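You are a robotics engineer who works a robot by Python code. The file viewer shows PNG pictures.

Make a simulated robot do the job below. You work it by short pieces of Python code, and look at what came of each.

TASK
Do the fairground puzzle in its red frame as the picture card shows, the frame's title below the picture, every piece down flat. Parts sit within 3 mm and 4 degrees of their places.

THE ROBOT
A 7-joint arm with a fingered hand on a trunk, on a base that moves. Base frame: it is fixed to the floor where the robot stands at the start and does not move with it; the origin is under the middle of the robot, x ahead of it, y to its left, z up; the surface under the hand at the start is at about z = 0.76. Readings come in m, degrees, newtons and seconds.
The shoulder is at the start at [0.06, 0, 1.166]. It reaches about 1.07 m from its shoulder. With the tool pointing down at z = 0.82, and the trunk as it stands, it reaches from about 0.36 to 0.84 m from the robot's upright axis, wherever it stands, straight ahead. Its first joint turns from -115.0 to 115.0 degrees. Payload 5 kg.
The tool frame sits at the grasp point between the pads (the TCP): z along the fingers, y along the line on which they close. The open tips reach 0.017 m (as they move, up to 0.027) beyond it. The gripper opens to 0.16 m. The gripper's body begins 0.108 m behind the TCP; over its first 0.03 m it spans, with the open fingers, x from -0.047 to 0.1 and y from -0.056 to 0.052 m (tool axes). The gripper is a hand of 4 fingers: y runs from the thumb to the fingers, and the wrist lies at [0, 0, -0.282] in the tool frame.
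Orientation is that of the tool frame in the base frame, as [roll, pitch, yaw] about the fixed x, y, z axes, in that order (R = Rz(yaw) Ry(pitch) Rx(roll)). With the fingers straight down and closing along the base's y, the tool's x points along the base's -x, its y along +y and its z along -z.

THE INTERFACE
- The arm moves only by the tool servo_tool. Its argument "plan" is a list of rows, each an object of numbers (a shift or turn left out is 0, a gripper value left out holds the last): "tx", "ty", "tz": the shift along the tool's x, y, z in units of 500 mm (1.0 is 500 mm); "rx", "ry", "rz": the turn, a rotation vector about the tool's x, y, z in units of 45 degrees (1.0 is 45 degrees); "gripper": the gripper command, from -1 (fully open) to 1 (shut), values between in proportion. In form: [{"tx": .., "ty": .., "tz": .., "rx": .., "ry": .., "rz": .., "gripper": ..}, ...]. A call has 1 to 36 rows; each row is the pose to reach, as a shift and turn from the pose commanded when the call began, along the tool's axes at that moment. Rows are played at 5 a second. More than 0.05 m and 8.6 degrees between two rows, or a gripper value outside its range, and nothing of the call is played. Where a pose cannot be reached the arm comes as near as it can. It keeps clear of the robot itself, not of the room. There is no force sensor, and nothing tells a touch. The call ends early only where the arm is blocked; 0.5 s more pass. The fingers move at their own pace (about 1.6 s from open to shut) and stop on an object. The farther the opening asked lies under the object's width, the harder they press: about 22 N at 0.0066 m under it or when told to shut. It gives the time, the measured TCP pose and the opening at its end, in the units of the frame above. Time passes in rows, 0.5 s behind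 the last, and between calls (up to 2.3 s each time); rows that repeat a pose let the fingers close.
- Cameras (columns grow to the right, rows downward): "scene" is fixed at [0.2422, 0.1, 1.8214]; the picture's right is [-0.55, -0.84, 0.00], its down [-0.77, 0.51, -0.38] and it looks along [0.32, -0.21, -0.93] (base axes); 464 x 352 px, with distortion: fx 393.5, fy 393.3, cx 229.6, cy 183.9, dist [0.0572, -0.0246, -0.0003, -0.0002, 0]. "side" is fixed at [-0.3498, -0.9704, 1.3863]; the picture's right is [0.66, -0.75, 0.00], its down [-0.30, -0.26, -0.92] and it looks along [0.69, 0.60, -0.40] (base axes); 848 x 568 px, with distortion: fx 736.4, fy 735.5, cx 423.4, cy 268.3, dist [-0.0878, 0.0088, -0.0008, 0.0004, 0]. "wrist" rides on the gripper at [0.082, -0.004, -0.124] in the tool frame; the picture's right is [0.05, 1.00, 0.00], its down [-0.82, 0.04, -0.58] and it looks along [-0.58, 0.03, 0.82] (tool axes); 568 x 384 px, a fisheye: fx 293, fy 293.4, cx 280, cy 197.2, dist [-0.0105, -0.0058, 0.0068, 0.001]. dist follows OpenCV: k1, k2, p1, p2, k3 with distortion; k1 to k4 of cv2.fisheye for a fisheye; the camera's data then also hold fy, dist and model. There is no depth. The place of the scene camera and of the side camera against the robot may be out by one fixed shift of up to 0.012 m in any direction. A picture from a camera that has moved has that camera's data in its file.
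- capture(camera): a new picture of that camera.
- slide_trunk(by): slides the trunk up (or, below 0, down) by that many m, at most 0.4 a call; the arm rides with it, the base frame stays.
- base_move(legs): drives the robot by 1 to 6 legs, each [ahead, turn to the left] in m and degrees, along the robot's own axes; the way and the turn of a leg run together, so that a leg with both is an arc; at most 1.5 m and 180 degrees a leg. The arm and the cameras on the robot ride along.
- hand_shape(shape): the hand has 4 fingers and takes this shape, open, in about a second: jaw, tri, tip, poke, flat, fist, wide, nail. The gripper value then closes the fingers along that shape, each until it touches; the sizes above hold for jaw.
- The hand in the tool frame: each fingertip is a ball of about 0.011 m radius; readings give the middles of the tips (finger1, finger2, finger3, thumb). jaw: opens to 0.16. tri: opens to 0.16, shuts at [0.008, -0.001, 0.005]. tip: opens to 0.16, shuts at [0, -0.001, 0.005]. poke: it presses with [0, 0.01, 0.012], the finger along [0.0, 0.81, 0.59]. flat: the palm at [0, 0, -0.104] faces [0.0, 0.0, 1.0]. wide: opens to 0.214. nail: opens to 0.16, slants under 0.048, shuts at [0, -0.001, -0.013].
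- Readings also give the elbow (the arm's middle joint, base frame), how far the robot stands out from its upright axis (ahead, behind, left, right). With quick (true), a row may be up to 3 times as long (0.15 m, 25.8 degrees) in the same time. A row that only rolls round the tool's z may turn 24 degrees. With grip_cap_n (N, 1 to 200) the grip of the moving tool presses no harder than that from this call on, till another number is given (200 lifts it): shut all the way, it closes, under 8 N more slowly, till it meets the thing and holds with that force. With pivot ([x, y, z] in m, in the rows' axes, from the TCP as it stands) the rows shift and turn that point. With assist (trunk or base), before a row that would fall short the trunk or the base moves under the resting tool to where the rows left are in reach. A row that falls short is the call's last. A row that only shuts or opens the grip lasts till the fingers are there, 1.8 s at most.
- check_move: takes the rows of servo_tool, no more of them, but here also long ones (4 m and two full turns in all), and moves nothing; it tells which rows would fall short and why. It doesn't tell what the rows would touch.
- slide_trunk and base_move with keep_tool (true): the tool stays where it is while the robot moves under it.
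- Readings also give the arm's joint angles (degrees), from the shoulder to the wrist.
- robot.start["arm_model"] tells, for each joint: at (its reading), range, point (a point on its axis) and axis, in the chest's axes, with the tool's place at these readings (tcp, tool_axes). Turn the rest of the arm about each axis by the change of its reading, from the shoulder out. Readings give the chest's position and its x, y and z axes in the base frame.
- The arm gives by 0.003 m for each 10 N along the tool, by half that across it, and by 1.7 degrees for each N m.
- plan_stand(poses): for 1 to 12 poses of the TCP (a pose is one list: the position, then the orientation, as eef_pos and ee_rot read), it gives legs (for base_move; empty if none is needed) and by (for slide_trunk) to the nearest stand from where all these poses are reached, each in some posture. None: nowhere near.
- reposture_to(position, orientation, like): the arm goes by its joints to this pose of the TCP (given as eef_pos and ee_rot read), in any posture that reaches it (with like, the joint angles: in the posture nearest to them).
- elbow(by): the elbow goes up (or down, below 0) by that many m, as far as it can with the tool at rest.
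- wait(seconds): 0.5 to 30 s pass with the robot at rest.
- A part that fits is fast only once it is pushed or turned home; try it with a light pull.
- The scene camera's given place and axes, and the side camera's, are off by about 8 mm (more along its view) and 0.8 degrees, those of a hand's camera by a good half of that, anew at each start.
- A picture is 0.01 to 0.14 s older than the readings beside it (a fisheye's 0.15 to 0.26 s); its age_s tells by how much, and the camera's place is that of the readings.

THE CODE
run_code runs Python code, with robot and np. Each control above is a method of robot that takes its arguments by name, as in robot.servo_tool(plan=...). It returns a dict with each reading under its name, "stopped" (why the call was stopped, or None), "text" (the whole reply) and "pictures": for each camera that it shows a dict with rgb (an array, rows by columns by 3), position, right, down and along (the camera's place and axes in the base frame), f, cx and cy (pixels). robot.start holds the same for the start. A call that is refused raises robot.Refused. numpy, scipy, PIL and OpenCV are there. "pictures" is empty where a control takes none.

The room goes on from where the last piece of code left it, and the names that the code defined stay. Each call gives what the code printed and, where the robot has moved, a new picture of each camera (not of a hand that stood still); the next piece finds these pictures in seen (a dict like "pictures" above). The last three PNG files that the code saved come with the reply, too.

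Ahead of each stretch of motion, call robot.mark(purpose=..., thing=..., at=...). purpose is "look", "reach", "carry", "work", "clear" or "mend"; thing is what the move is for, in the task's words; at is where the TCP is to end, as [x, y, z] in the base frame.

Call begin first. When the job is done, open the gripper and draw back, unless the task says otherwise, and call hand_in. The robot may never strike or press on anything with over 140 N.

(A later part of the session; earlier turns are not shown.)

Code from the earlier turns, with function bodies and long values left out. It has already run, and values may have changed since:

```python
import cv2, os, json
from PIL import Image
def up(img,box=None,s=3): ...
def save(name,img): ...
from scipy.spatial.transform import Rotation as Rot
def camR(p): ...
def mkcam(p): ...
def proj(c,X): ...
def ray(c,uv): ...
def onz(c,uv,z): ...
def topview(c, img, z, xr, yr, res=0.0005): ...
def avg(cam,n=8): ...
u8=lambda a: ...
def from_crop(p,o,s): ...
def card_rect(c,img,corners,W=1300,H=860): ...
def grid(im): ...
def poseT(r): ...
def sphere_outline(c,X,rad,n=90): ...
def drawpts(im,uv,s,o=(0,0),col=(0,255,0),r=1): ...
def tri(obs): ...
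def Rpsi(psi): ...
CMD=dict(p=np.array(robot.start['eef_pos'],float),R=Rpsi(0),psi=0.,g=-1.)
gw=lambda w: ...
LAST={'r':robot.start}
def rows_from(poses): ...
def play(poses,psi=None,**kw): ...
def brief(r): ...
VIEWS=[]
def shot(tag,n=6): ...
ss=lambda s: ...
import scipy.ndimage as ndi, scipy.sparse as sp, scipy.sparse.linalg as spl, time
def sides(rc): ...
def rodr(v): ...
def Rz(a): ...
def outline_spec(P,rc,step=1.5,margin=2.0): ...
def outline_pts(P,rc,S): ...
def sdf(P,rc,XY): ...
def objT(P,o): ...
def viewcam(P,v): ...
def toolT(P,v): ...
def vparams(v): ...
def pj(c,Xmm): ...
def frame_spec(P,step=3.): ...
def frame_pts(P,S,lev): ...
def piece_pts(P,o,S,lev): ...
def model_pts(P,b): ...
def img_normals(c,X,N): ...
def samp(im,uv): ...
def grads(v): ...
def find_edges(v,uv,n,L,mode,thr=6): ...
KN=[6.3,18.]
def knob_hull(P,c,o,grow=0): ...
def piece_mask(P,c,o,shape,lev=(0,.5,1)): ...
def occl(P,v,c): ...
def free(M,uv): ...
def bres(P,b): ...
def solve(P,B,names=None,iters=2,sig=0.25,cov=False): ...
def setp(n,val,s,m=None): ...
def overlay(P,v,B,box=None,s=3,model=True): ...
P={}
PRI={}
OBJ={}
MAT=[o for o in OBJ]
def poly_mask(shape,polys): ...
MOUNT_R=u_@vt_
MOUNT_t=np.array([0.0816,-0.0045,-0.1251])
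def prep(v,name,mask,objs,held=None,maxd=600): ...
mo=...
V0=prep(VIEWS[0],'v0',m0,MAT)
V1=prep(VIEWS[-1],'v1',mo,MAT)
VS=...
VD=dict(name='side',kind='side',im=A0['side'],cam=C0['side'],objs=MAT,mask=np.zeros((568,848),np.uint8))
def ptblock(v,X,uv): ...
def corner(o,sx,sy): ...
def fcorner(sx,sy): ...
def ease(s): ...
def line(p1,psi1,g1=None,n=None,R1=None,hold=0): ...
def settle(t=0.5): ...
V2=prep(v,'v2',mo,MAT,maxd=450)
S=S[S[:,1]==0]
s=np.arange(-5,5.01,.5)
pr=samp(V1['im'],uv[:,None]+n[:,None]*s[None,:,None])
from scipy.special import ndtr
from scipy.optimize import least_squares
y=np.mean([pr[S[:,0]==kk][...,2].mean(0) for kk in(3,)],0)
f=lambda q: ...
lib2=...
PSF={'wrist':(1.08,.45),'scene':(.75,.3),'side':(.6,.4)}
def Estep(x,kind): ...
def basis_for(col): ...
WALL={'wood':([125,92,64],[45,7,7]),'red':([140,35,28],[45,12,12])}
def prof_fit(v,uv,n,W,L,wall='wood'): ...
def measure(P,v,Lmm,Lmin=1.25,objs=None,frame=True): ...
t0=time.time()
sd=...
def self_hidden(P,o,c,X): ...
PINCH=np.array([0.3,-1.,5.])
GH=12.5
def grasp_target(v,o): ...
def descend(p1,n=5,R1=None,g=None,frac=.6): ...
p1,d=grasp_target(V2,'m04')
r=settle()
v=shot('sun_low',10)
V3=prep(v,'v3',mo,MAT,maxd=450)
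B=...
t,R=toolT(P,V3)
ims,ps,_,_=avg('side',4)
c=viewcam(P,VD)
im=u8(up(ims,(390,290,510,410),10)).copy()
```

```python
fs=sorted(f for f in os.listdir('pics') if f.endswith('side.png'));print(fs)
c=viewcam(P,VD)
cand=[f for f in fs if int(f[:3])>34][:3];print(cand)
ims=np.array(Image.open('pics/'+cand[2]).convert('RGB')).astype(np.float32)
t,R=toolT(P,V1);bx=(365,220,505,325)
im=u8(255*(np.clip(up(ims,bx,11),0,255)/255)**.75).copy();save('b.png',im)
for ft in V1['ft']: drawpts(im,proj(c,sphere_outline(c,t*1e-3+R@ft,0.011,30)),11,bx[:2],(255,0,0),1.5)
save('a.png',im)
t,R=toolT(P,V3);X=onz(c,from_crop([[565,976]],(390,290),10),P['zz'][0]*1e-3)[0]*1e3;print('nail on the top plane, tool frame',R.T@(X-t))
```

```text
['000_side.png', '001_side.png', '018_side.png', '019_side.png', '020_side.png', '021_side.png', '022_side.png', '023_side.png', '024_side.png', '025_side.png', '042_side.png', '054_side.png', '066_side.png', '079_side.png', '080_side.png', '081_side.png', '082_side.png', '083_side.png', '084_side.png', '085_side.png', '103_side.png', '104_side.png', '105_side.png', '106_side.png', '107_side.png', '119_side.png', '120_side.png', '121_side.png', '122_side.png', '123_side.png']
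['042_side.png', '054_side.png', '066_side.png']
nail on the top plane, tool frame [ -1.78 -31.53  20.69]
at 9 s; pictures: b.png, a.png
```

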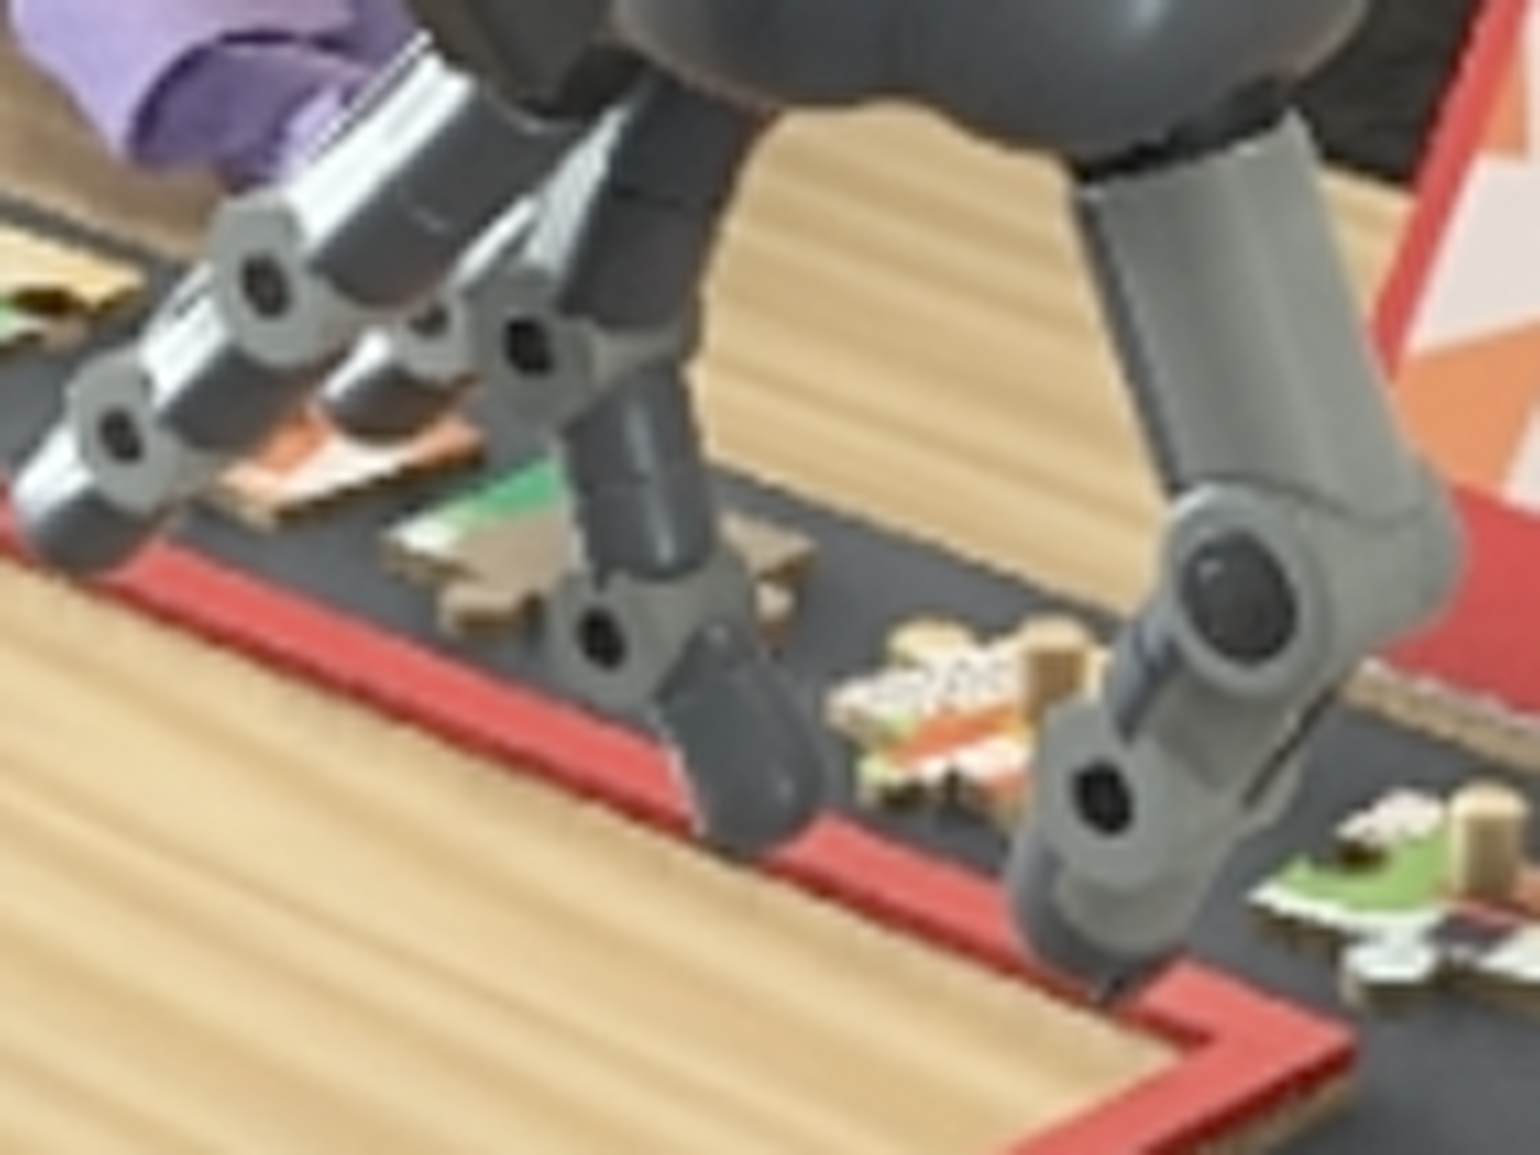

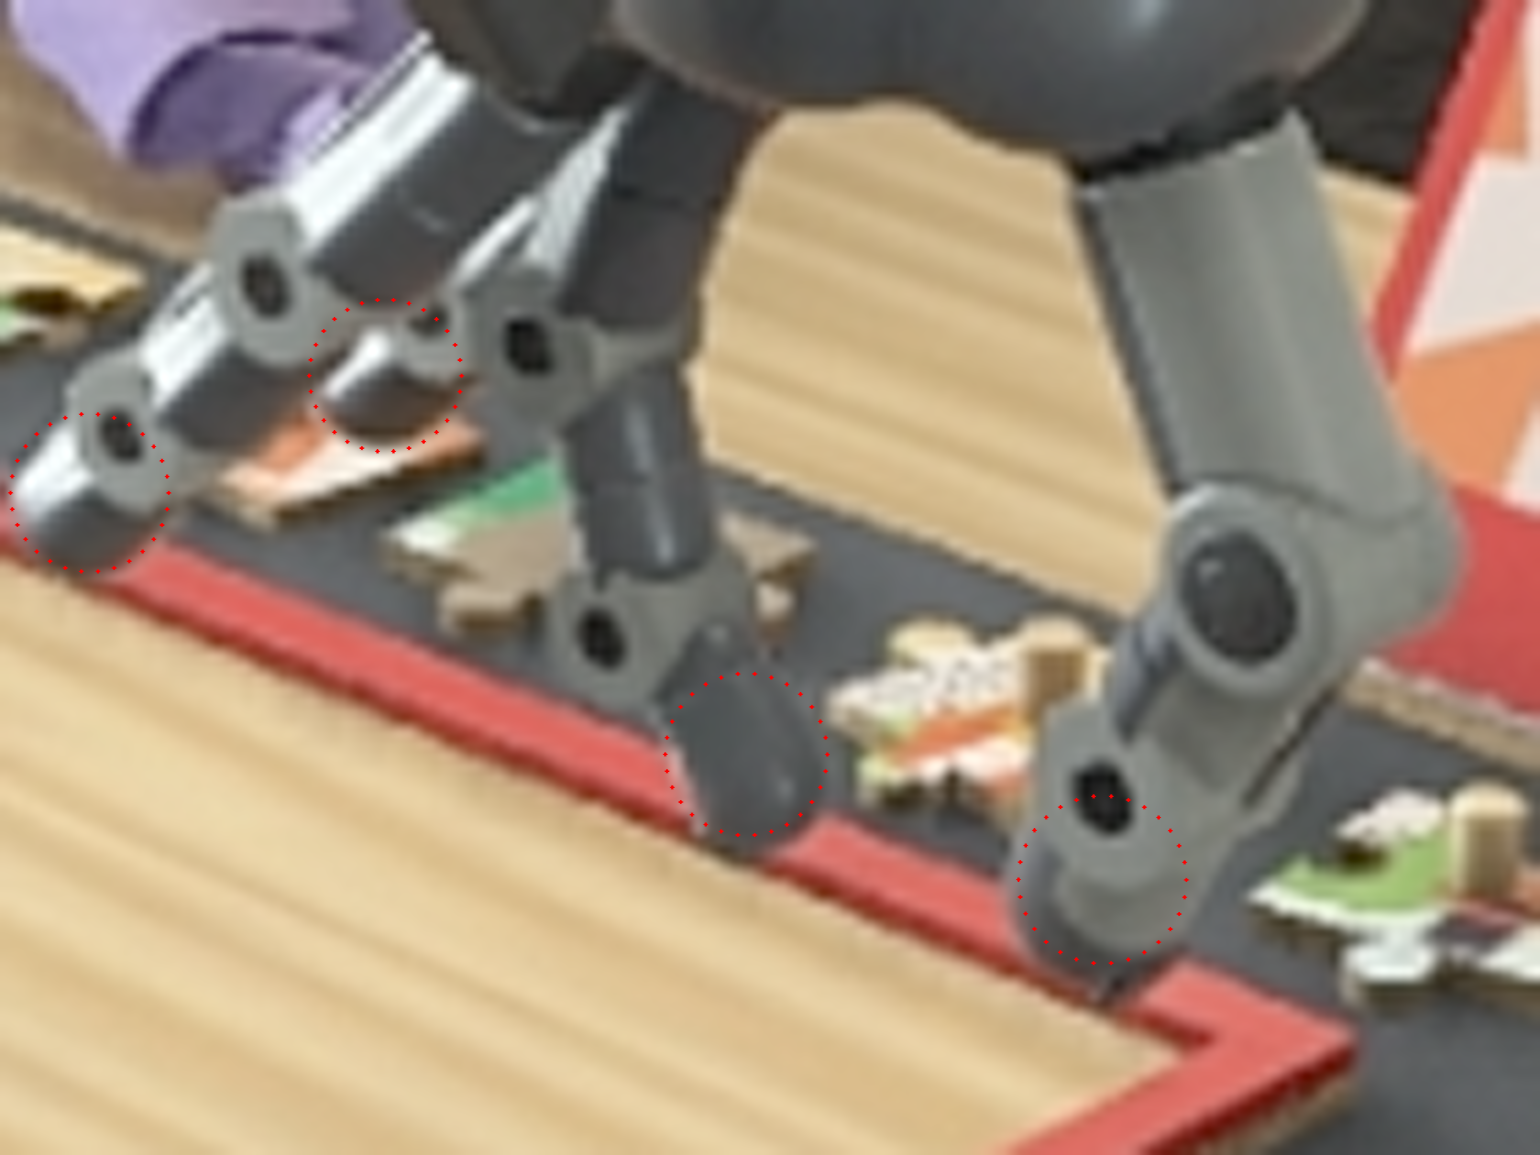

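```python
p1=CMD['p']+[0.0003,0,0.002]
r=play([(p1,CMD['R'],gw(0.022)),(p1,CMD['R'],1.),(p1,CMD['R'],1.)],grip_cap_n=10);brief(r);print(r['fingertips'])
r=settle();brief(r);print(r['fingertips'])
mc=poly_mask((384,568),[np.array([[170,1152],[180,660],[280,585],[430,565],[480,490],[600,460],[680,435],[760,460],[800,520],[770,600],[700,660],[690,720],[520,820],[580,1152]])/3,
  np.array([[1070,1152],[1110,810],[970,660],[870,600],[840,540],[870,475],[930,460],[1030,500],[1150,520],[1170,610],[1300,650],[1420,670],[1470,450],[1540,420],[1640,510],[1680,650],[1640,800],[1650,1152]])/3])
v=shot('sun_grip',10);V4=prep(v,'v4',mc,[o for o in MAT if o!='m04'],maxd=450);PRI['v4']=PRI['v2']
for Lmm in(2,1):
    B=measure(P,V4,Lmm);solve(P,B,names=['v4'],sig=.4)
print(P['v4'],grasp_target(V4,'m04')[1])
V4['objs']=MAT
im=overlay(P,V4,B,(150,90,400,270),6);c=viewcam(P,V4);t,R=toolT(P,V4)
for ft in V4['ft']: drawpts(im,proj(c,sphere_outline(c,t*1e-3+R@ft,0.011,40)),6,(150,90),(255,0,0),2)
save('a.png',im)
```

```text
t 10.4 err mm [-0.4  0.1 -0.3] rot err [ 0.07  0.21 -0.1 ] w 0.0188 j [44.8, 43.5, -0.8, 112.7, -6.6, 27.1, -97.5] chest [0.0004, -0.0143, 1.1687] base [0.0016, 0.001, -0.1]
[[0.03, 0.1072, -0.0015], [-0.0002, 0.0123, 0.0022], [-0.0301, 0.1063, -0.0005], [0.0002, -0.0195, 0.0021]]
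t 10.9 err mm [-0.4  0.3  0.1] rot err [ 0.14  0.14 -0.1 ] w 0.0169 j [45.0, 43.4, -0.7, 112.7, -6.5, 27.2, -97.6] chest [0.0004, -0.0143, 1.1687] base [0.0016, 0.001, -0.1]
[[0.03, 0.099, 0.003], [-0.0008, 0.0131, 0.0041], [-0.03, 0.1033, 0.0019], [-0.0003, -0.0174, 0.0024]]
[-1.55 -0.33 -2.6  -0.08  0.02  0.09] [ 0.4  -0.09 -2.69]
at 11 s; pictures: scene, wrist, side, a.png
```

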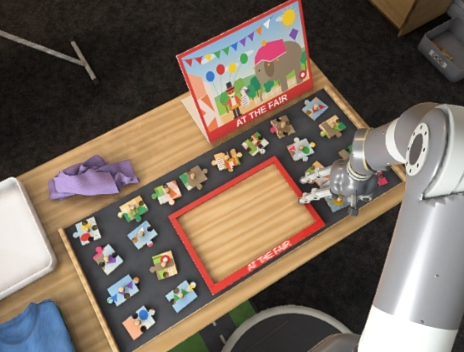

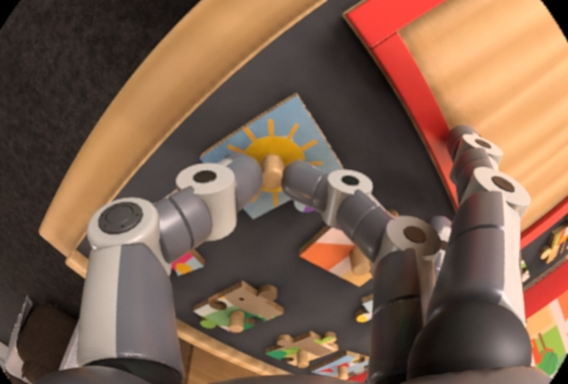

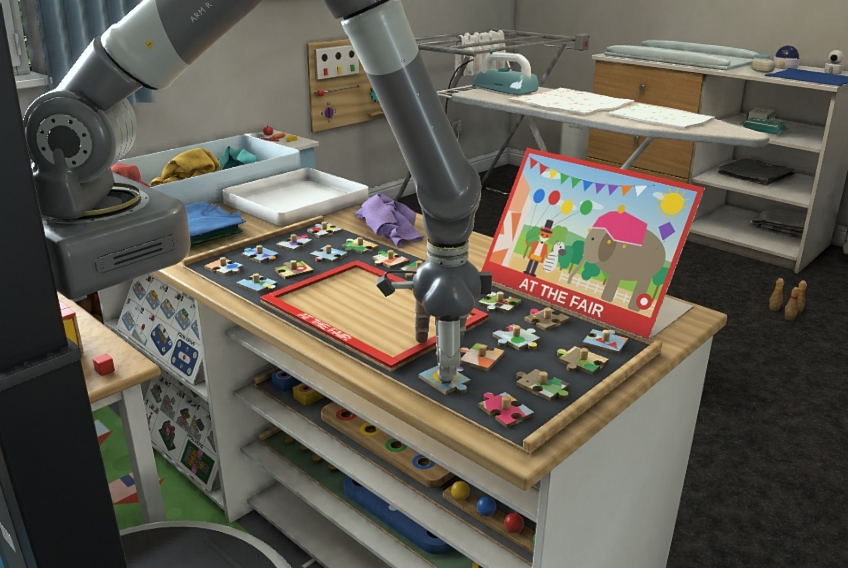

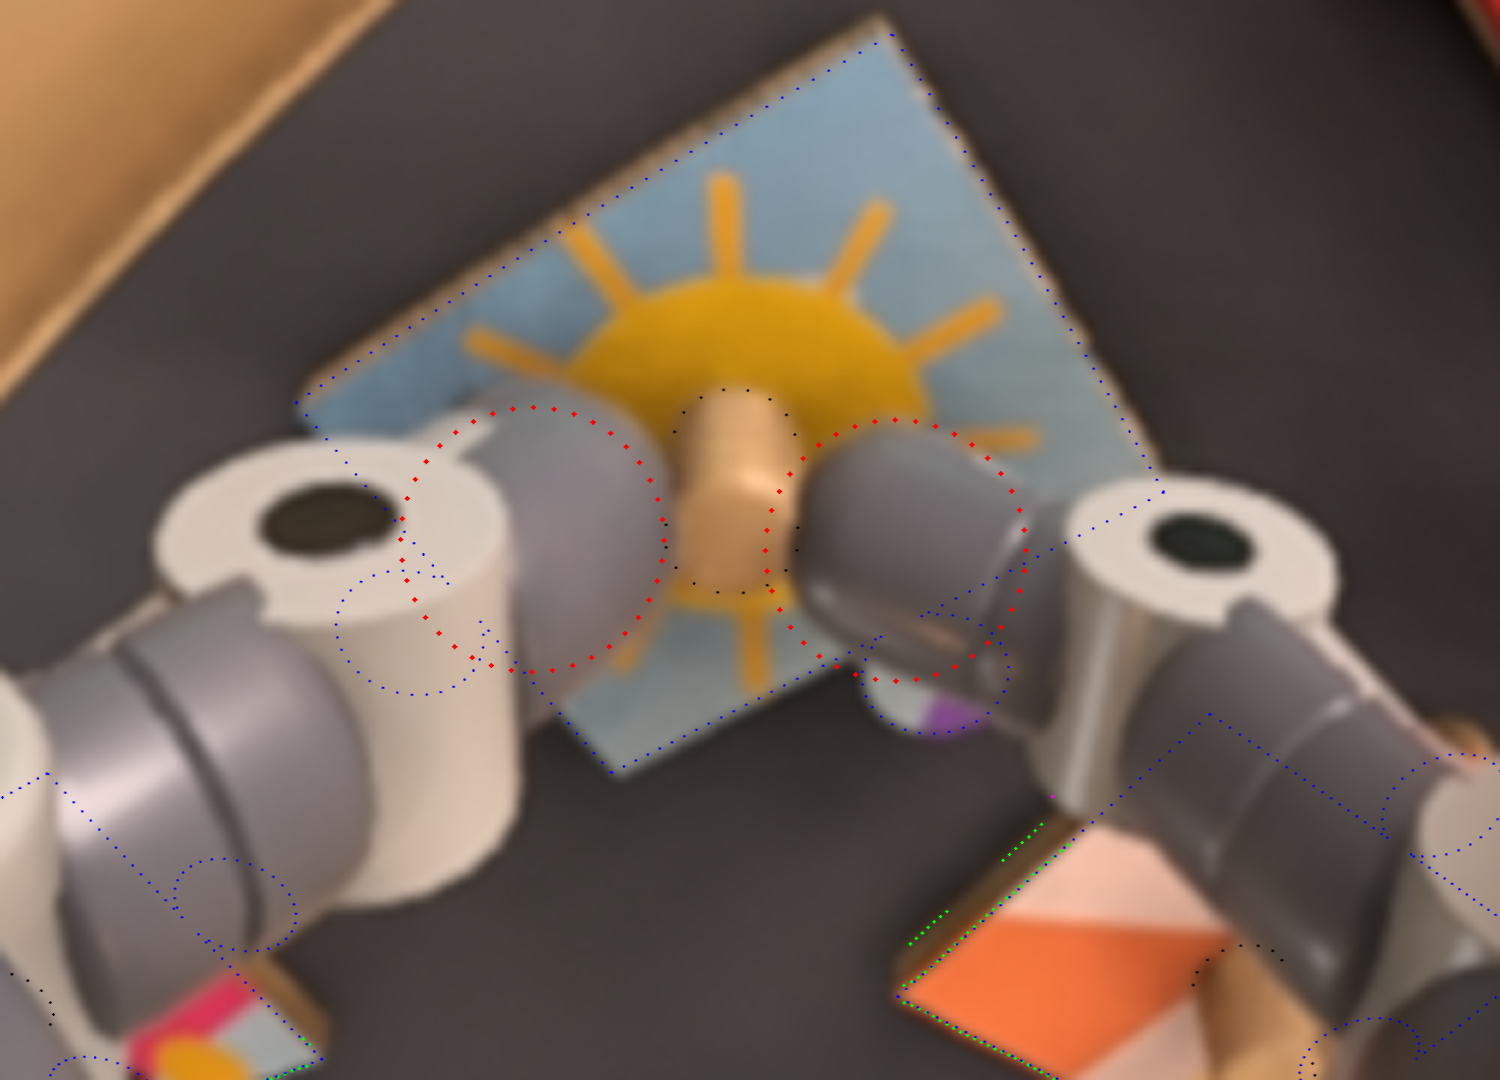

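```python
for v in(V0,V1,V2,V3,V4):
    t,R=toolT(P,v);print(v['name'],'cmd',v['cmd']['p']*1e3,'read',v['pose'][0]*1e3,'from cam',v['tcp']*1e3,'fit',t,P[v['name']][3:])
print(LAST['r']['text'])
ims,ps,_,_=avg('side',4);c=viewcam(P,VD);im=u8(up(ims,(390,290,510,410),10)).copy();t,R=toolT(P,V4)
for ft in V4['ft']: drawpts(im,proj(c,sphere_outline(c,t*1e-3+R@ft,0.011,40)),10,(390,290),(255,0,0),1.5)
save('b.png',im)
save('a.png',overlay(P,V4,B,None,3))
```

```text
v0 cmd [ 415.3 -353.4 1061.8] read [ 415.3 -353.4 1061.8] from cam [ 415.59 -352.61 1062.09] fit [ 415.77 -352.2  1062.3 ] [-0.01  0.05  0.03]
v1 cmd [ 402. -368.  920.] read [ 402.8 -366.1  919.2] from cam [ 402.8  -366.18  919.21] fit [ 402.4  -365.73  919.02] [ 0.01  0.08 -0.02]
v2 cmd [ 396.5 -363.5  828. ] read [ 396.6 -363.   827.1] from cam [ 397.06 -361.18  825.74] fit [ 397.13 -361.96  825.77] [-0.07 -0.08 -0.  ]
v3 cmd [ 402.76 -362.75  789.64] read [ 402.1 -361.8  791.2] from cam [ 402.24 -361.62  790.12] fit [ 402.31 -360.19  790.58] [ 0.07 -0.03  0.02]
v4 cmd [ 403.06 -362.75  791.64] read [ 402.7 -362.4  791.7] from cam [ 404.54 -360.79  792.7 ] fit [ 402.99 -361.12  790.1 ] [-0.08  0.02  0.09]
time: 10.9
eef_pos: [0.4027, -0.3624, 0.7917]
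ee_rot: [180.0, -0.2, 134.9]
width: 0.0169
shape: tip
fingertips: [[0.03, 0.099, 0.003], [-0.0008, 0.0131, 0.0041], [-0.03, 0.1033, 0.0019], [-0.0003, -0.0174, 0.0024]]
joint angles: [45.0, 43.4, -0.7, 112.7, -6.5, 27.2, -97.6]
elbow: [0.27, -0.2075, 1.4206]
trunk travel left (down, up): [-0.775, 0.215]
robot x, y, heading: [0.0016, 0.001, -0.1]
stands out: [0.515, 0.302, 0.345, 0.428]
chest position: [0.0004, -0.0143, 1.1687]
chest axes: [[1.0, 0.0, 0.0], [0.0, 0.9999, 0.0117], [0.0, -0.0117, 0.9999]]
at 11 s; pictures: b.png, a.png
```

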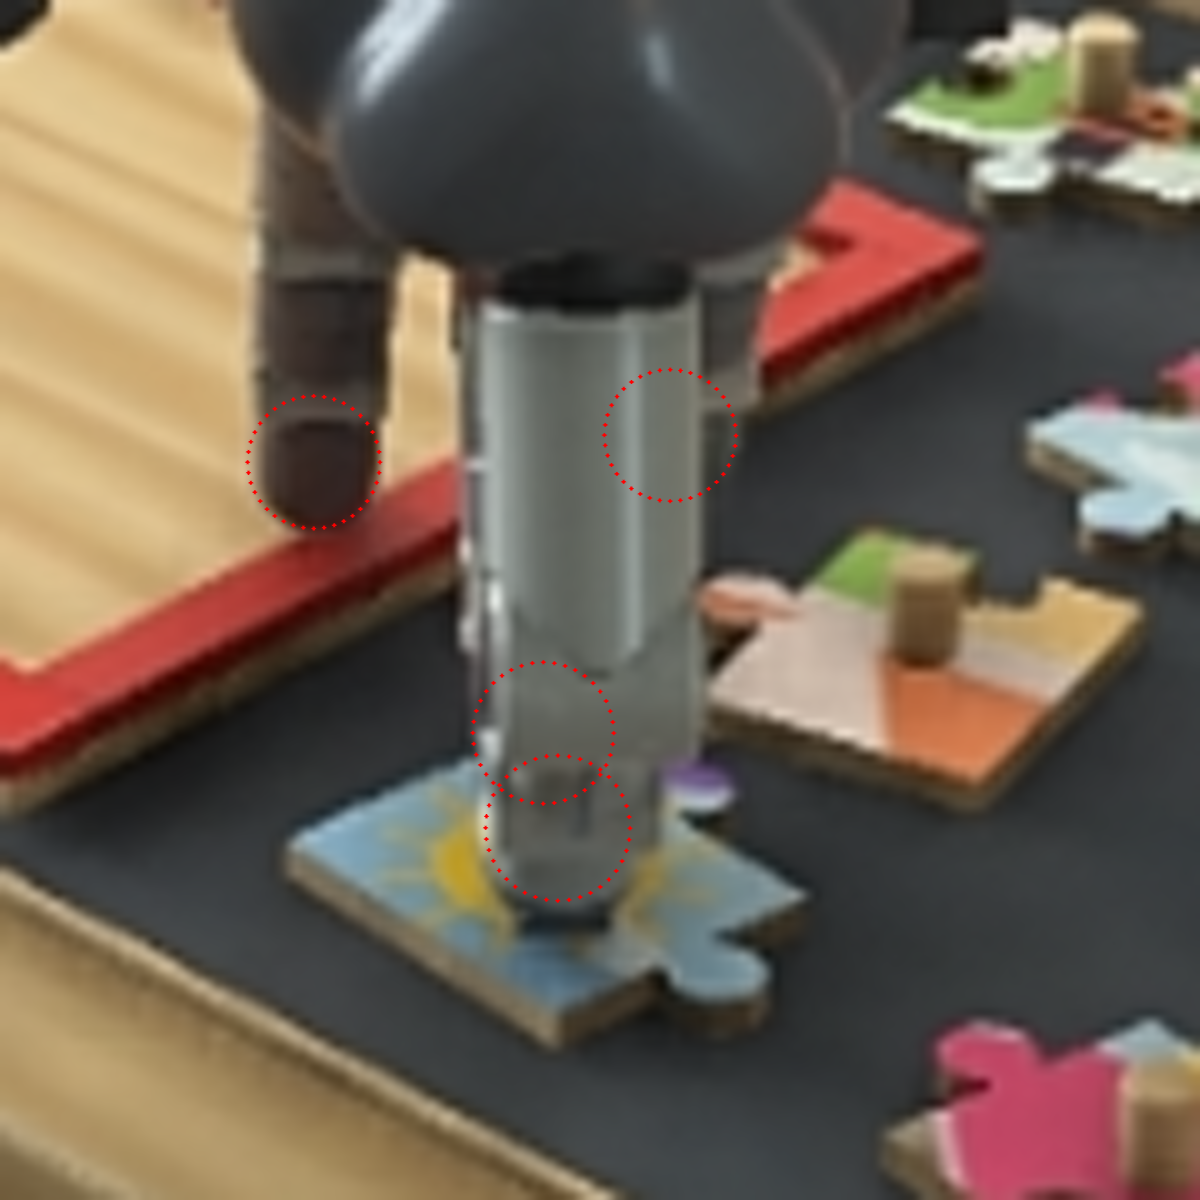

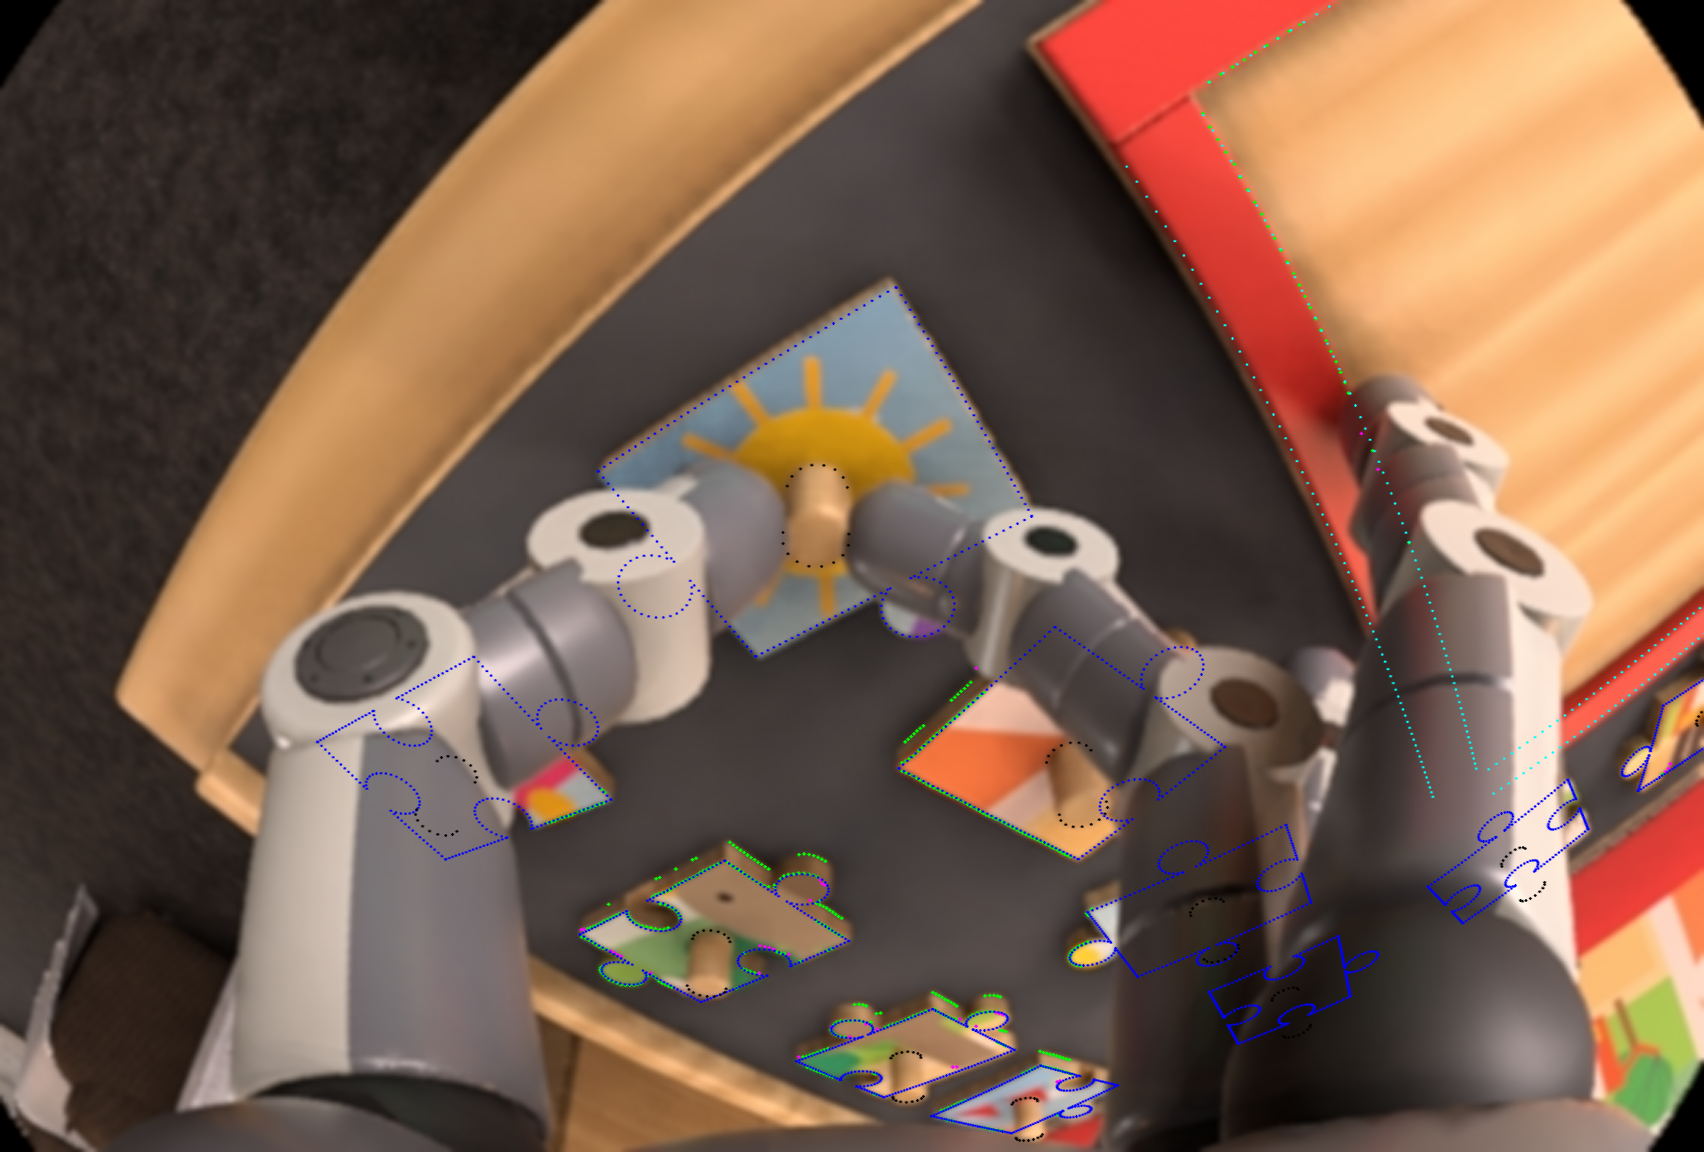

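```python
def prep(v,name,mask,objs,held=None,maxd=450):
    v['name']=name;v['kind']='wrist';v['mask']=mask;v['objs']=list(objs);v['held']=held;v['maxd']=maxd
    v['tcp'],v['Rt']=v['pose'];v['cam']=dict(v['cam']);v['cam']['R']=MOUNT_R@v['Rt'].T;v['cam']['t']=v['tcp']+v['Rt']@MOUNT_t
    setp(name,np.zeros(6),[.5,.5,.5,.1,.1,.1]);return v
for v in(V0,V1,V2,V3,V4):
    t,R=toolT(P,v);prep(v,v['name'],v['mask'],v['objs'],maxd=v['maxd']);P[v['name']]=np.r_[t-v['tcp']*1e3,Rot.from_matrix(R@v['Rt'].T).as_rotvec(degrees=True)]
V4['objs']=[o for o in MAT if o!='m04'];V4['mask']=V4['mask']|poly_mask((384,568),[np.array([[1320,360],[1540,380],[1620,620],[1360,680]])/3])
ALLV=[V0,V1,V2,V3,V4,VD,VS]
for Lmm in(1.,):
    B=sum([measure(P,v,Lmm) for v in ALLV],[]);sd=solve(P,B,iters=3,cov=True)
for n in('he','v0','v1','v2','v3','v4','dim','zz','fr','fd','bias','m04'): print(n,P[n],sd[n])
def cell(rc):
    W,H=P['fd'][:2];px=P['dim'][0];py=P['dim'][1]
    return (Rz(P['fr'][2])@np.array([(1.5-rc[0])*py,(2-rc[1])*px,0]))[:2]+P['fr'][:2]
print(cell((0,4)))
robot.mark(purpose='carry',thing='sun corner piece',at=[*(cell((0,4))*1e-3),0.797])
p0=CMD['p'].copy()
r=play([(p0+[0,0,z],CMD['R'],None) for z in(.003,.009,.017,.023,.025)]);brief(r);print(r['fingertips'])
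r=settle();brief(r);print(r['fingertips'])
v=shot('sun_lift',10)
save('a.png',u8(up(v['im'],(150,60,400,270),6)))
ims,ps,_,_=avg('side',4);save('b.png',u8(up(ims,(390,290,510,410),10)))
```

```text
he [-3.98  2.76  3.36 -0.24 -0.55  0.03] [0.57 0.62 1.47 0.05 0.17 0.24]
v0 [ 0.3   0.43  0.03 -0.06  0.06  0.02] [0.35 0.34 0.44 0.05 0.05 0.05]
v1 [-0.42 -0.24  0.24 -0.06  0.08 -0.01] [0.35 0.34 0.25 0.05 0.05 0.05]
v2 [ 0.23 -0.36 -0.39 -0.01 -0.01 -0.02] [0.28 0.28 0.25 0.05 0.05 0.05]
v3 [-0.1   0.22  0.56  0.05 -0.07  0.01] [0.28 0.28 0.29 0.05 0.05 0.05]
v4 [-0.06 -0.01 -0.41 -0.03 -0.09  0.01] [0.28 0.28 0.29 0.05 0.05 0.05]
dim [63.82 51.77  0.79  6.77  7.62  6.75] [0.15 0.12 0.07 0.07 0.04 0.05]
zz [772.14   6.1    6.1 ] [1.57 0.57 0.56]
fr [ 494.15 -112.57   -2.02] [1.32 0.93 0.29]
fd [320.36 208.51  15.64  15.48  22.  ] [0.7  0.45 0.15 0.09 3.  ]
bias [0.32 0.25 0.13] [0.02 0.02 0.01]
m04 [ 401.41 -362.24    0.    170.04    0.      0.  ] [0.56 0.56 0.   0.29 0.   0.  ]
[ 567.25 -242.87]
t 12.4 err mm [-0.2  2.  -0.1] rot err [ 0.    0.14 -0.1 ] w 0.0121 j [44.8, 40.1, -0.7, 113.6, -7.5, 30.0, -98.0] chest [0.0005, -0.0144, 1.1687] base [0.0016, 0.001, -0.1]
[[0.0301, 0.0962, 0.0038], [0.0004, 0.0136, 0.0052], [-0.03, 0.0948, 0.0043], [0.0003, -0.018, 0.0038]]
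t 12.9 err mm [-0.3  2.  -0.1] rot err [ 0.07  0.21 -0.1 ] w 0.0121 j [44.9, 40.1, -0.7, 113.6, -7.5, 30.0, -98.0] chest [0.0005, -0.0144, 1.1687] base [0.0016, 0.001, -0.1]
[[0.0301, 0.0962, 0.0038], [0.0004, 0.0136, 0.0052], [-0.03, 0.0948, 0.0043], [0.0003, -0.018, 0.0038]]
at 13 s; pictures: scene, wrist, side, a.png, b.png
```

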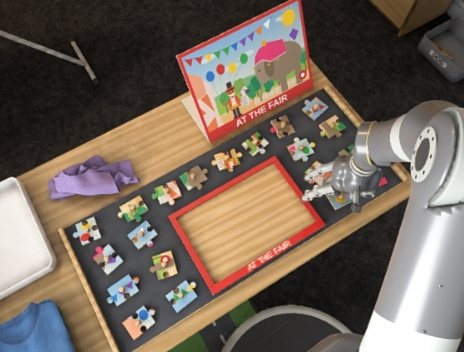

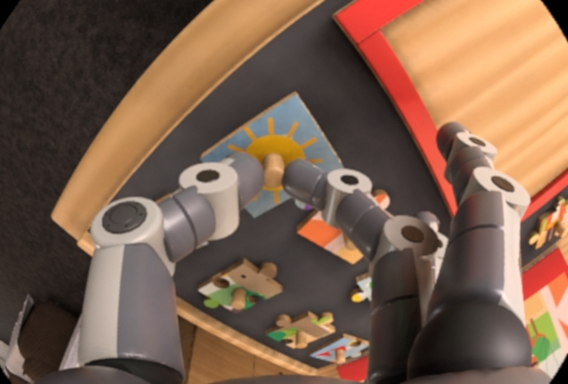

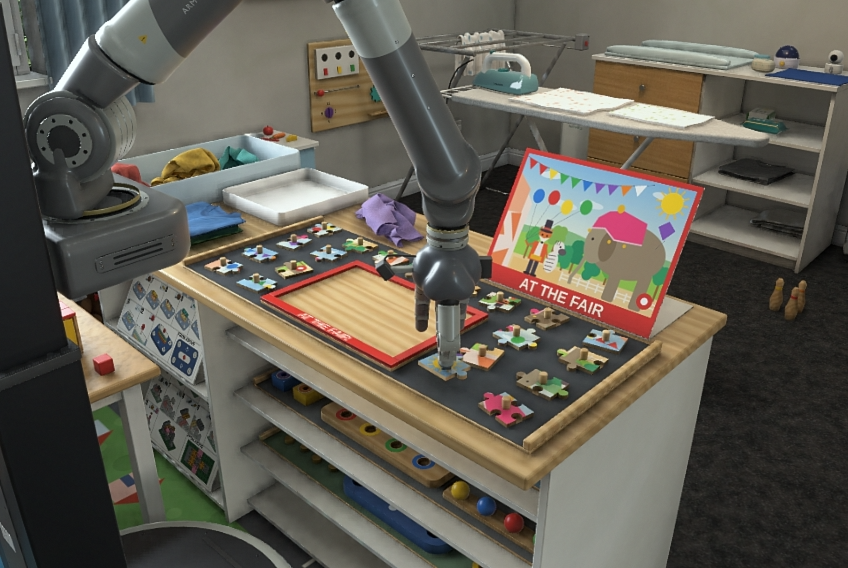

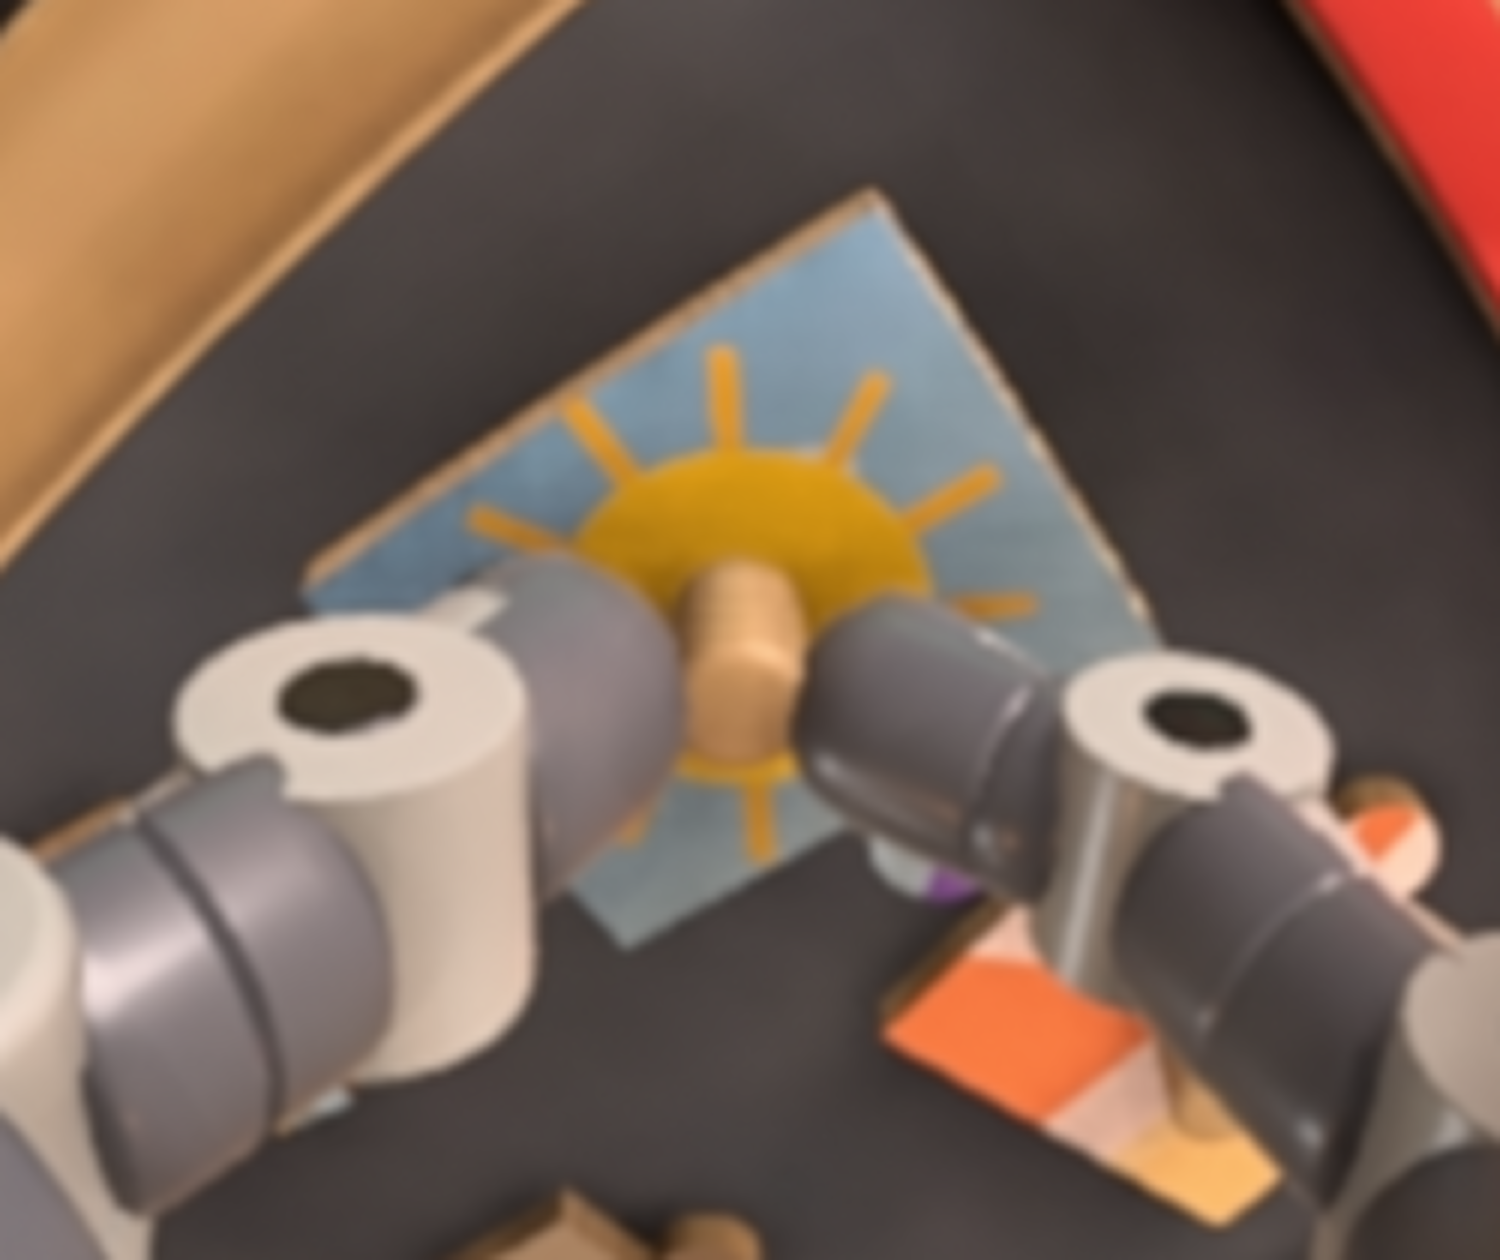

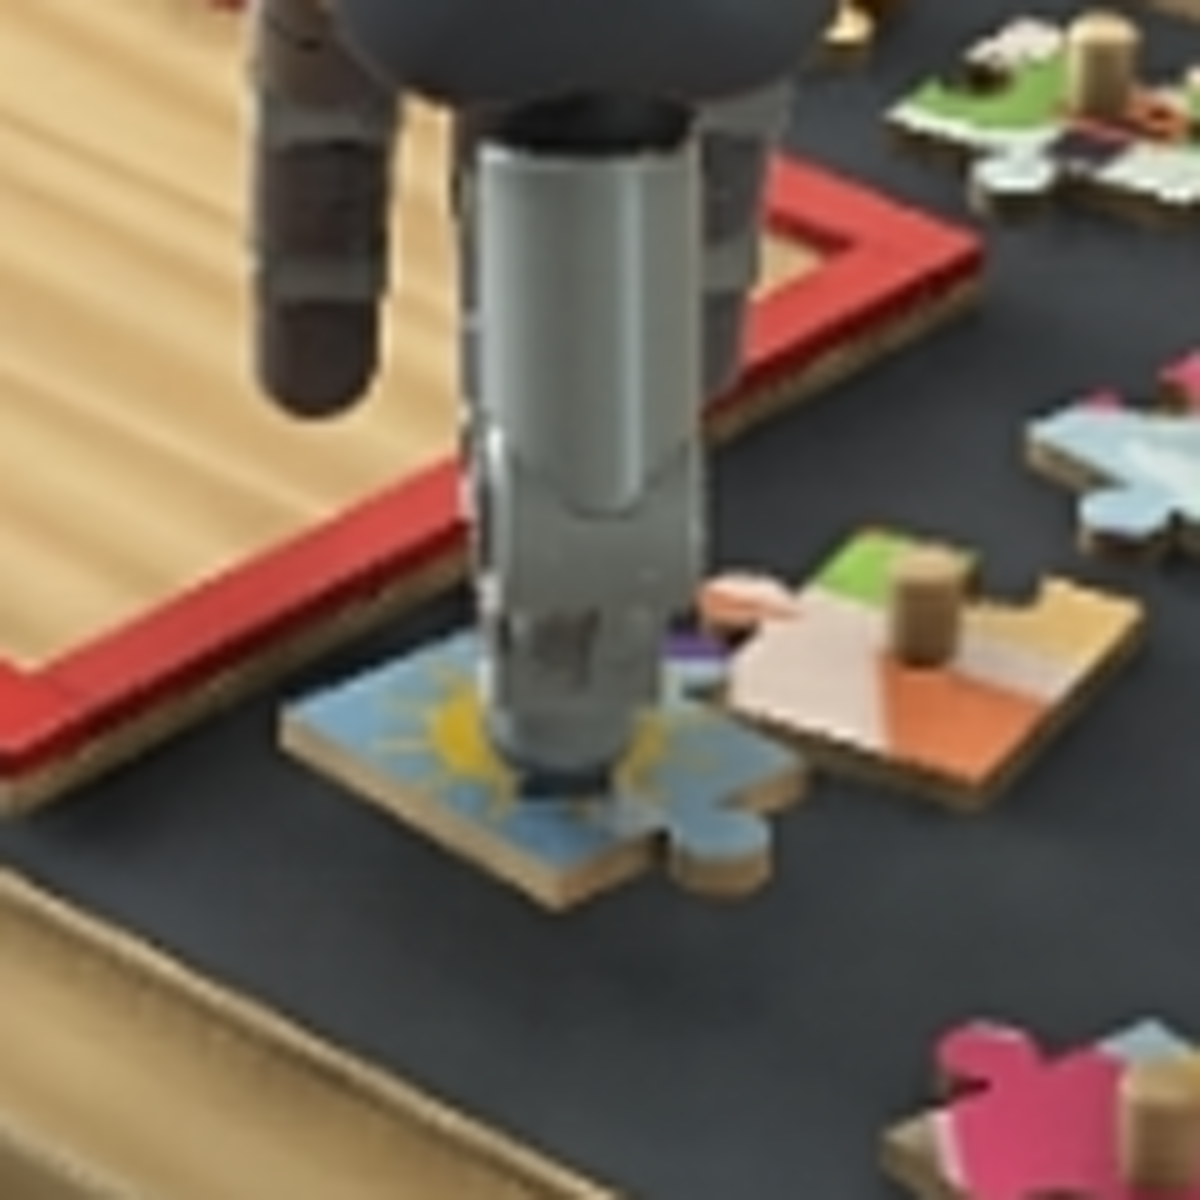

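```python
MH=poly_mask((384,568),[np.array([[200,1152],[250,660],[320,590],[460,575],[525,545],[540,500],[610,478],[660,478],[690,455],[740,450],[790,480],[805,540],[790,590],[725,640],[720,710],[540,820],[580,1152]])/3,
  np.array([[1090,1152],[1105,790],[960,680],[955,640],[870,595],[838,545],[852,490],[895,468],[970,500],[1020,498],[1120,530],[1125,590],[1190,635],[1350,630],[1340,520],[1300,400],[1350,355],[1420,365],[1500,430],[1600,600],[1600,800],[1620,1152]])/3])
def set_free(o,rc,t,R,tilt_sd=3.):
    OBJ[o]=dict(rc=rc,kind='free');yaw=np.degrees(np.arctan2(R[1,0]-R[0,1],R[0,0]+R[1,1]))
    tl=Rot.from_matrix(R@Rz(yaw).T).as_rotvec(degrees=True);setp(o,[*t,yaw,tl[0],tl[1]],[5,5,3,8,tilt_sd,tilt_sd])
def inhand(v,o):
    t,R=toolT(P,v);k,Q=objT(P,o);return R.T@(k-t),R.T@Q
def show_hand(h):
    Q=np.diag([1.,-1,-1])@h[1];yaw=np.degrees(np.arctan2(Q[1,0]-Q[0,1],Q[0,0]+Q[1,1]))
    return f'in hand: at {h[0]} normal(deg) {np.degrees(h[1][:2,2])} yaw {yaw:.2f}'
NV=[5]
def held_view(v,rc,hand,objs,first=3.):
    n=f'v{NV[0]}';NV[0]+=1;o='h'+n
    prep(v,n,MH,list(objs),None);t,R=toolT(P,v);set_free(o,rc,t+R@hand[0],R@hand[1]);v['objs']=list(objs)+[o];v['held']=o
    for Lmm in(first,1.5,.8):
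        B=measure(P,v,Lmm);sd=solve(P,B,names=[n,o],sig=.25 if Lmm<1 else .5,cov=True)
    return B,o,sd
t,R=toolT(P,V4);k,Q=objT(P,'m04');hand=(R.T@(k-t),R.T@Q);print(show_hand(hand))
REST=[o for o in MAT if o!='m04']
B,o,sd=held_view(v,(0,4),hand,REST);V5=v;HAND=inhand(v,o);print(show_hand(HAND),sd[o],P[v['name']])
save('a.png',overlay(P,v,B,(150,60,400,270),6))
def place_pose(hand,xy,yaw,ztop,level=True):
    if level: R=Rz(yaw)@hand[1].T
    else:
        R=Rpsi(0);Q=R@hand[1];R=Rz(yaw-np.degrees(np.arctan2(Q[1,0]-Q[0,1],Q[0,0]+Q[1,1])))@R
    return (np.r_[xy,ztop]-R@hand[0])*1e-3,R
ZIN=lambda:P['zz'][0]+P['zz'][1]
p1,R1=place_pose(HAND,cell((0,4)),P['fr'][2],ZIN()+25);print(p1*1e3,Rot.from_matrix(R1@Rpsi(0).T).as_euler('zyx',degrees=True))
def psi_of(R,near):
    Q=R@Rpsi(0).T;a=np.degrees(np.arctan2(Q[1,0]-Q[0,1],Q[0,0]+Q[1,1]));return a+360*np.round((near-a)/360)
def trap(s,a=.22):
    # smooth start and stop, even pace between
    f=lambda x:x/2-a/(2*np.pi)*np.sin(np.pi*x/a)
    if s<a: y=f(s)
    elif s>1-a: y=(1-a)-f(1-s)
    else: y=a/2+s-a
    return y/(1-a)
def arc(p1,R1,psi1,zc,g1=None,up_first=0.,vmax=.036,wmax=8.0,nup=2,ndown=3):
    p0=CMD['p'].copy();psi0=CMD['psi'];p1=np.asarray(p1,float)
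    t0=Rot.from_matrix(CMD['R']@Rpsi(psi0).T).as_rotvec();t1=Rot.from_matrix(R1@Rpsi(psi1).T).as_rotvec()
    m=int(max(4,np.ceil(max(np.linalg.norm(p1[:2]-p0[:2])/vmax,abs(psi1-psi0)/wmax)/.78)))
    n=m+nup+ndown;out=[];g0=CMD['g']
    for i in range(1,n+1):
        s=trap(float(np.clip((i-nup)/m,0,1)))
        z=zc+(p0[2]-zc)*(1-ease(min(1,i/(nup+2.5))))+(p1[2]-zc)*ease(float(np.clip((i-(n-ndown-2))/(ndown+2),0,1)))
        R=Rot.from_rotvec(t0+(t1-t0)*s).as_matrix()@Rpsi(psi0+(psi1-psi0)*s)
        out.append((np.r_[p0[:2]+(p1[:2]-p0[:2])*s,z],R,None if g1 is None else g0+(g1-g0)*min(1,i/3)))
    return out
psi1=psi_of(R1,-217);path=arc(p1,R1,psi1,0.845,nup=1,ndown=2);print(len(path),psi1)
print(np.round([q[0]*1e3 for q in path]))
print(robot.check_move(plan=rows_from(path))['text'])
```

```text
in hand: at [ 0.94 -0.76 19.15] normal(deg) [0.11 0.04] yaw 35.14
in hand: at [ 0.82 -0.45 20.78] normal(deg) [-0.41  2.24] yaw 36.93 [0.22 0.13 0.66 0.11 0.48 0.46] [-0.18 -0.93 -0.08 -0.02 -0.14  0.  ]
[ 566.95 -242.17  824.03] [141.07   1.73  -1.49]
31 -218.95339005424182
[[ 403. -363.  822.]
 [ 403. -363.  834.]
 [ 404. -362.  843.]
 [ 407. -360.  845.]
 [ 412. -357.  845.]
 [ 418. -352.  845.]
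 [ 425. -347.  845.]
 [ 432. -341.  845.]
 [ 440. -336.  845.]
 [ 447. -330.  845.]
 [ 455. -325.  845.]
 [ 462. -319.  845.]
 [ 470. -313.  845.]
 [ 478. -308.  845.]
 [ 485. -302.  845.]
 [ 493. -297.  845.]
 [ 500. -291.  845.]
 [ 508. -286.  845.]
 [ 515. -280.  845.]
 [ 523. -275.  845.]
 [ 530. -269.  845.]
 [ 538. -264.  845.]
 [ 545. -258.  845.]
 [ 552. -253.  845.]
 [ 559. -248.  845.]
 [ 563. -245.  845.]
 [ 566. -243.  845.]
 [ 567. -242.  842.]
 [ 567. -242.  835.]
 [ 567. -242.  827.]
 [ 567. -242.  824.]]
every row is in reach
fingertips at the last pose, as now bent (base frame): [[0.531, -0.334, 0.824], [0.559, -0.251, 0.82], [0.484, -0.296, 0.824], [0.578, -0.227, 0.819]]
at 13 s; pictures: scene, wrist, side, a.png
```

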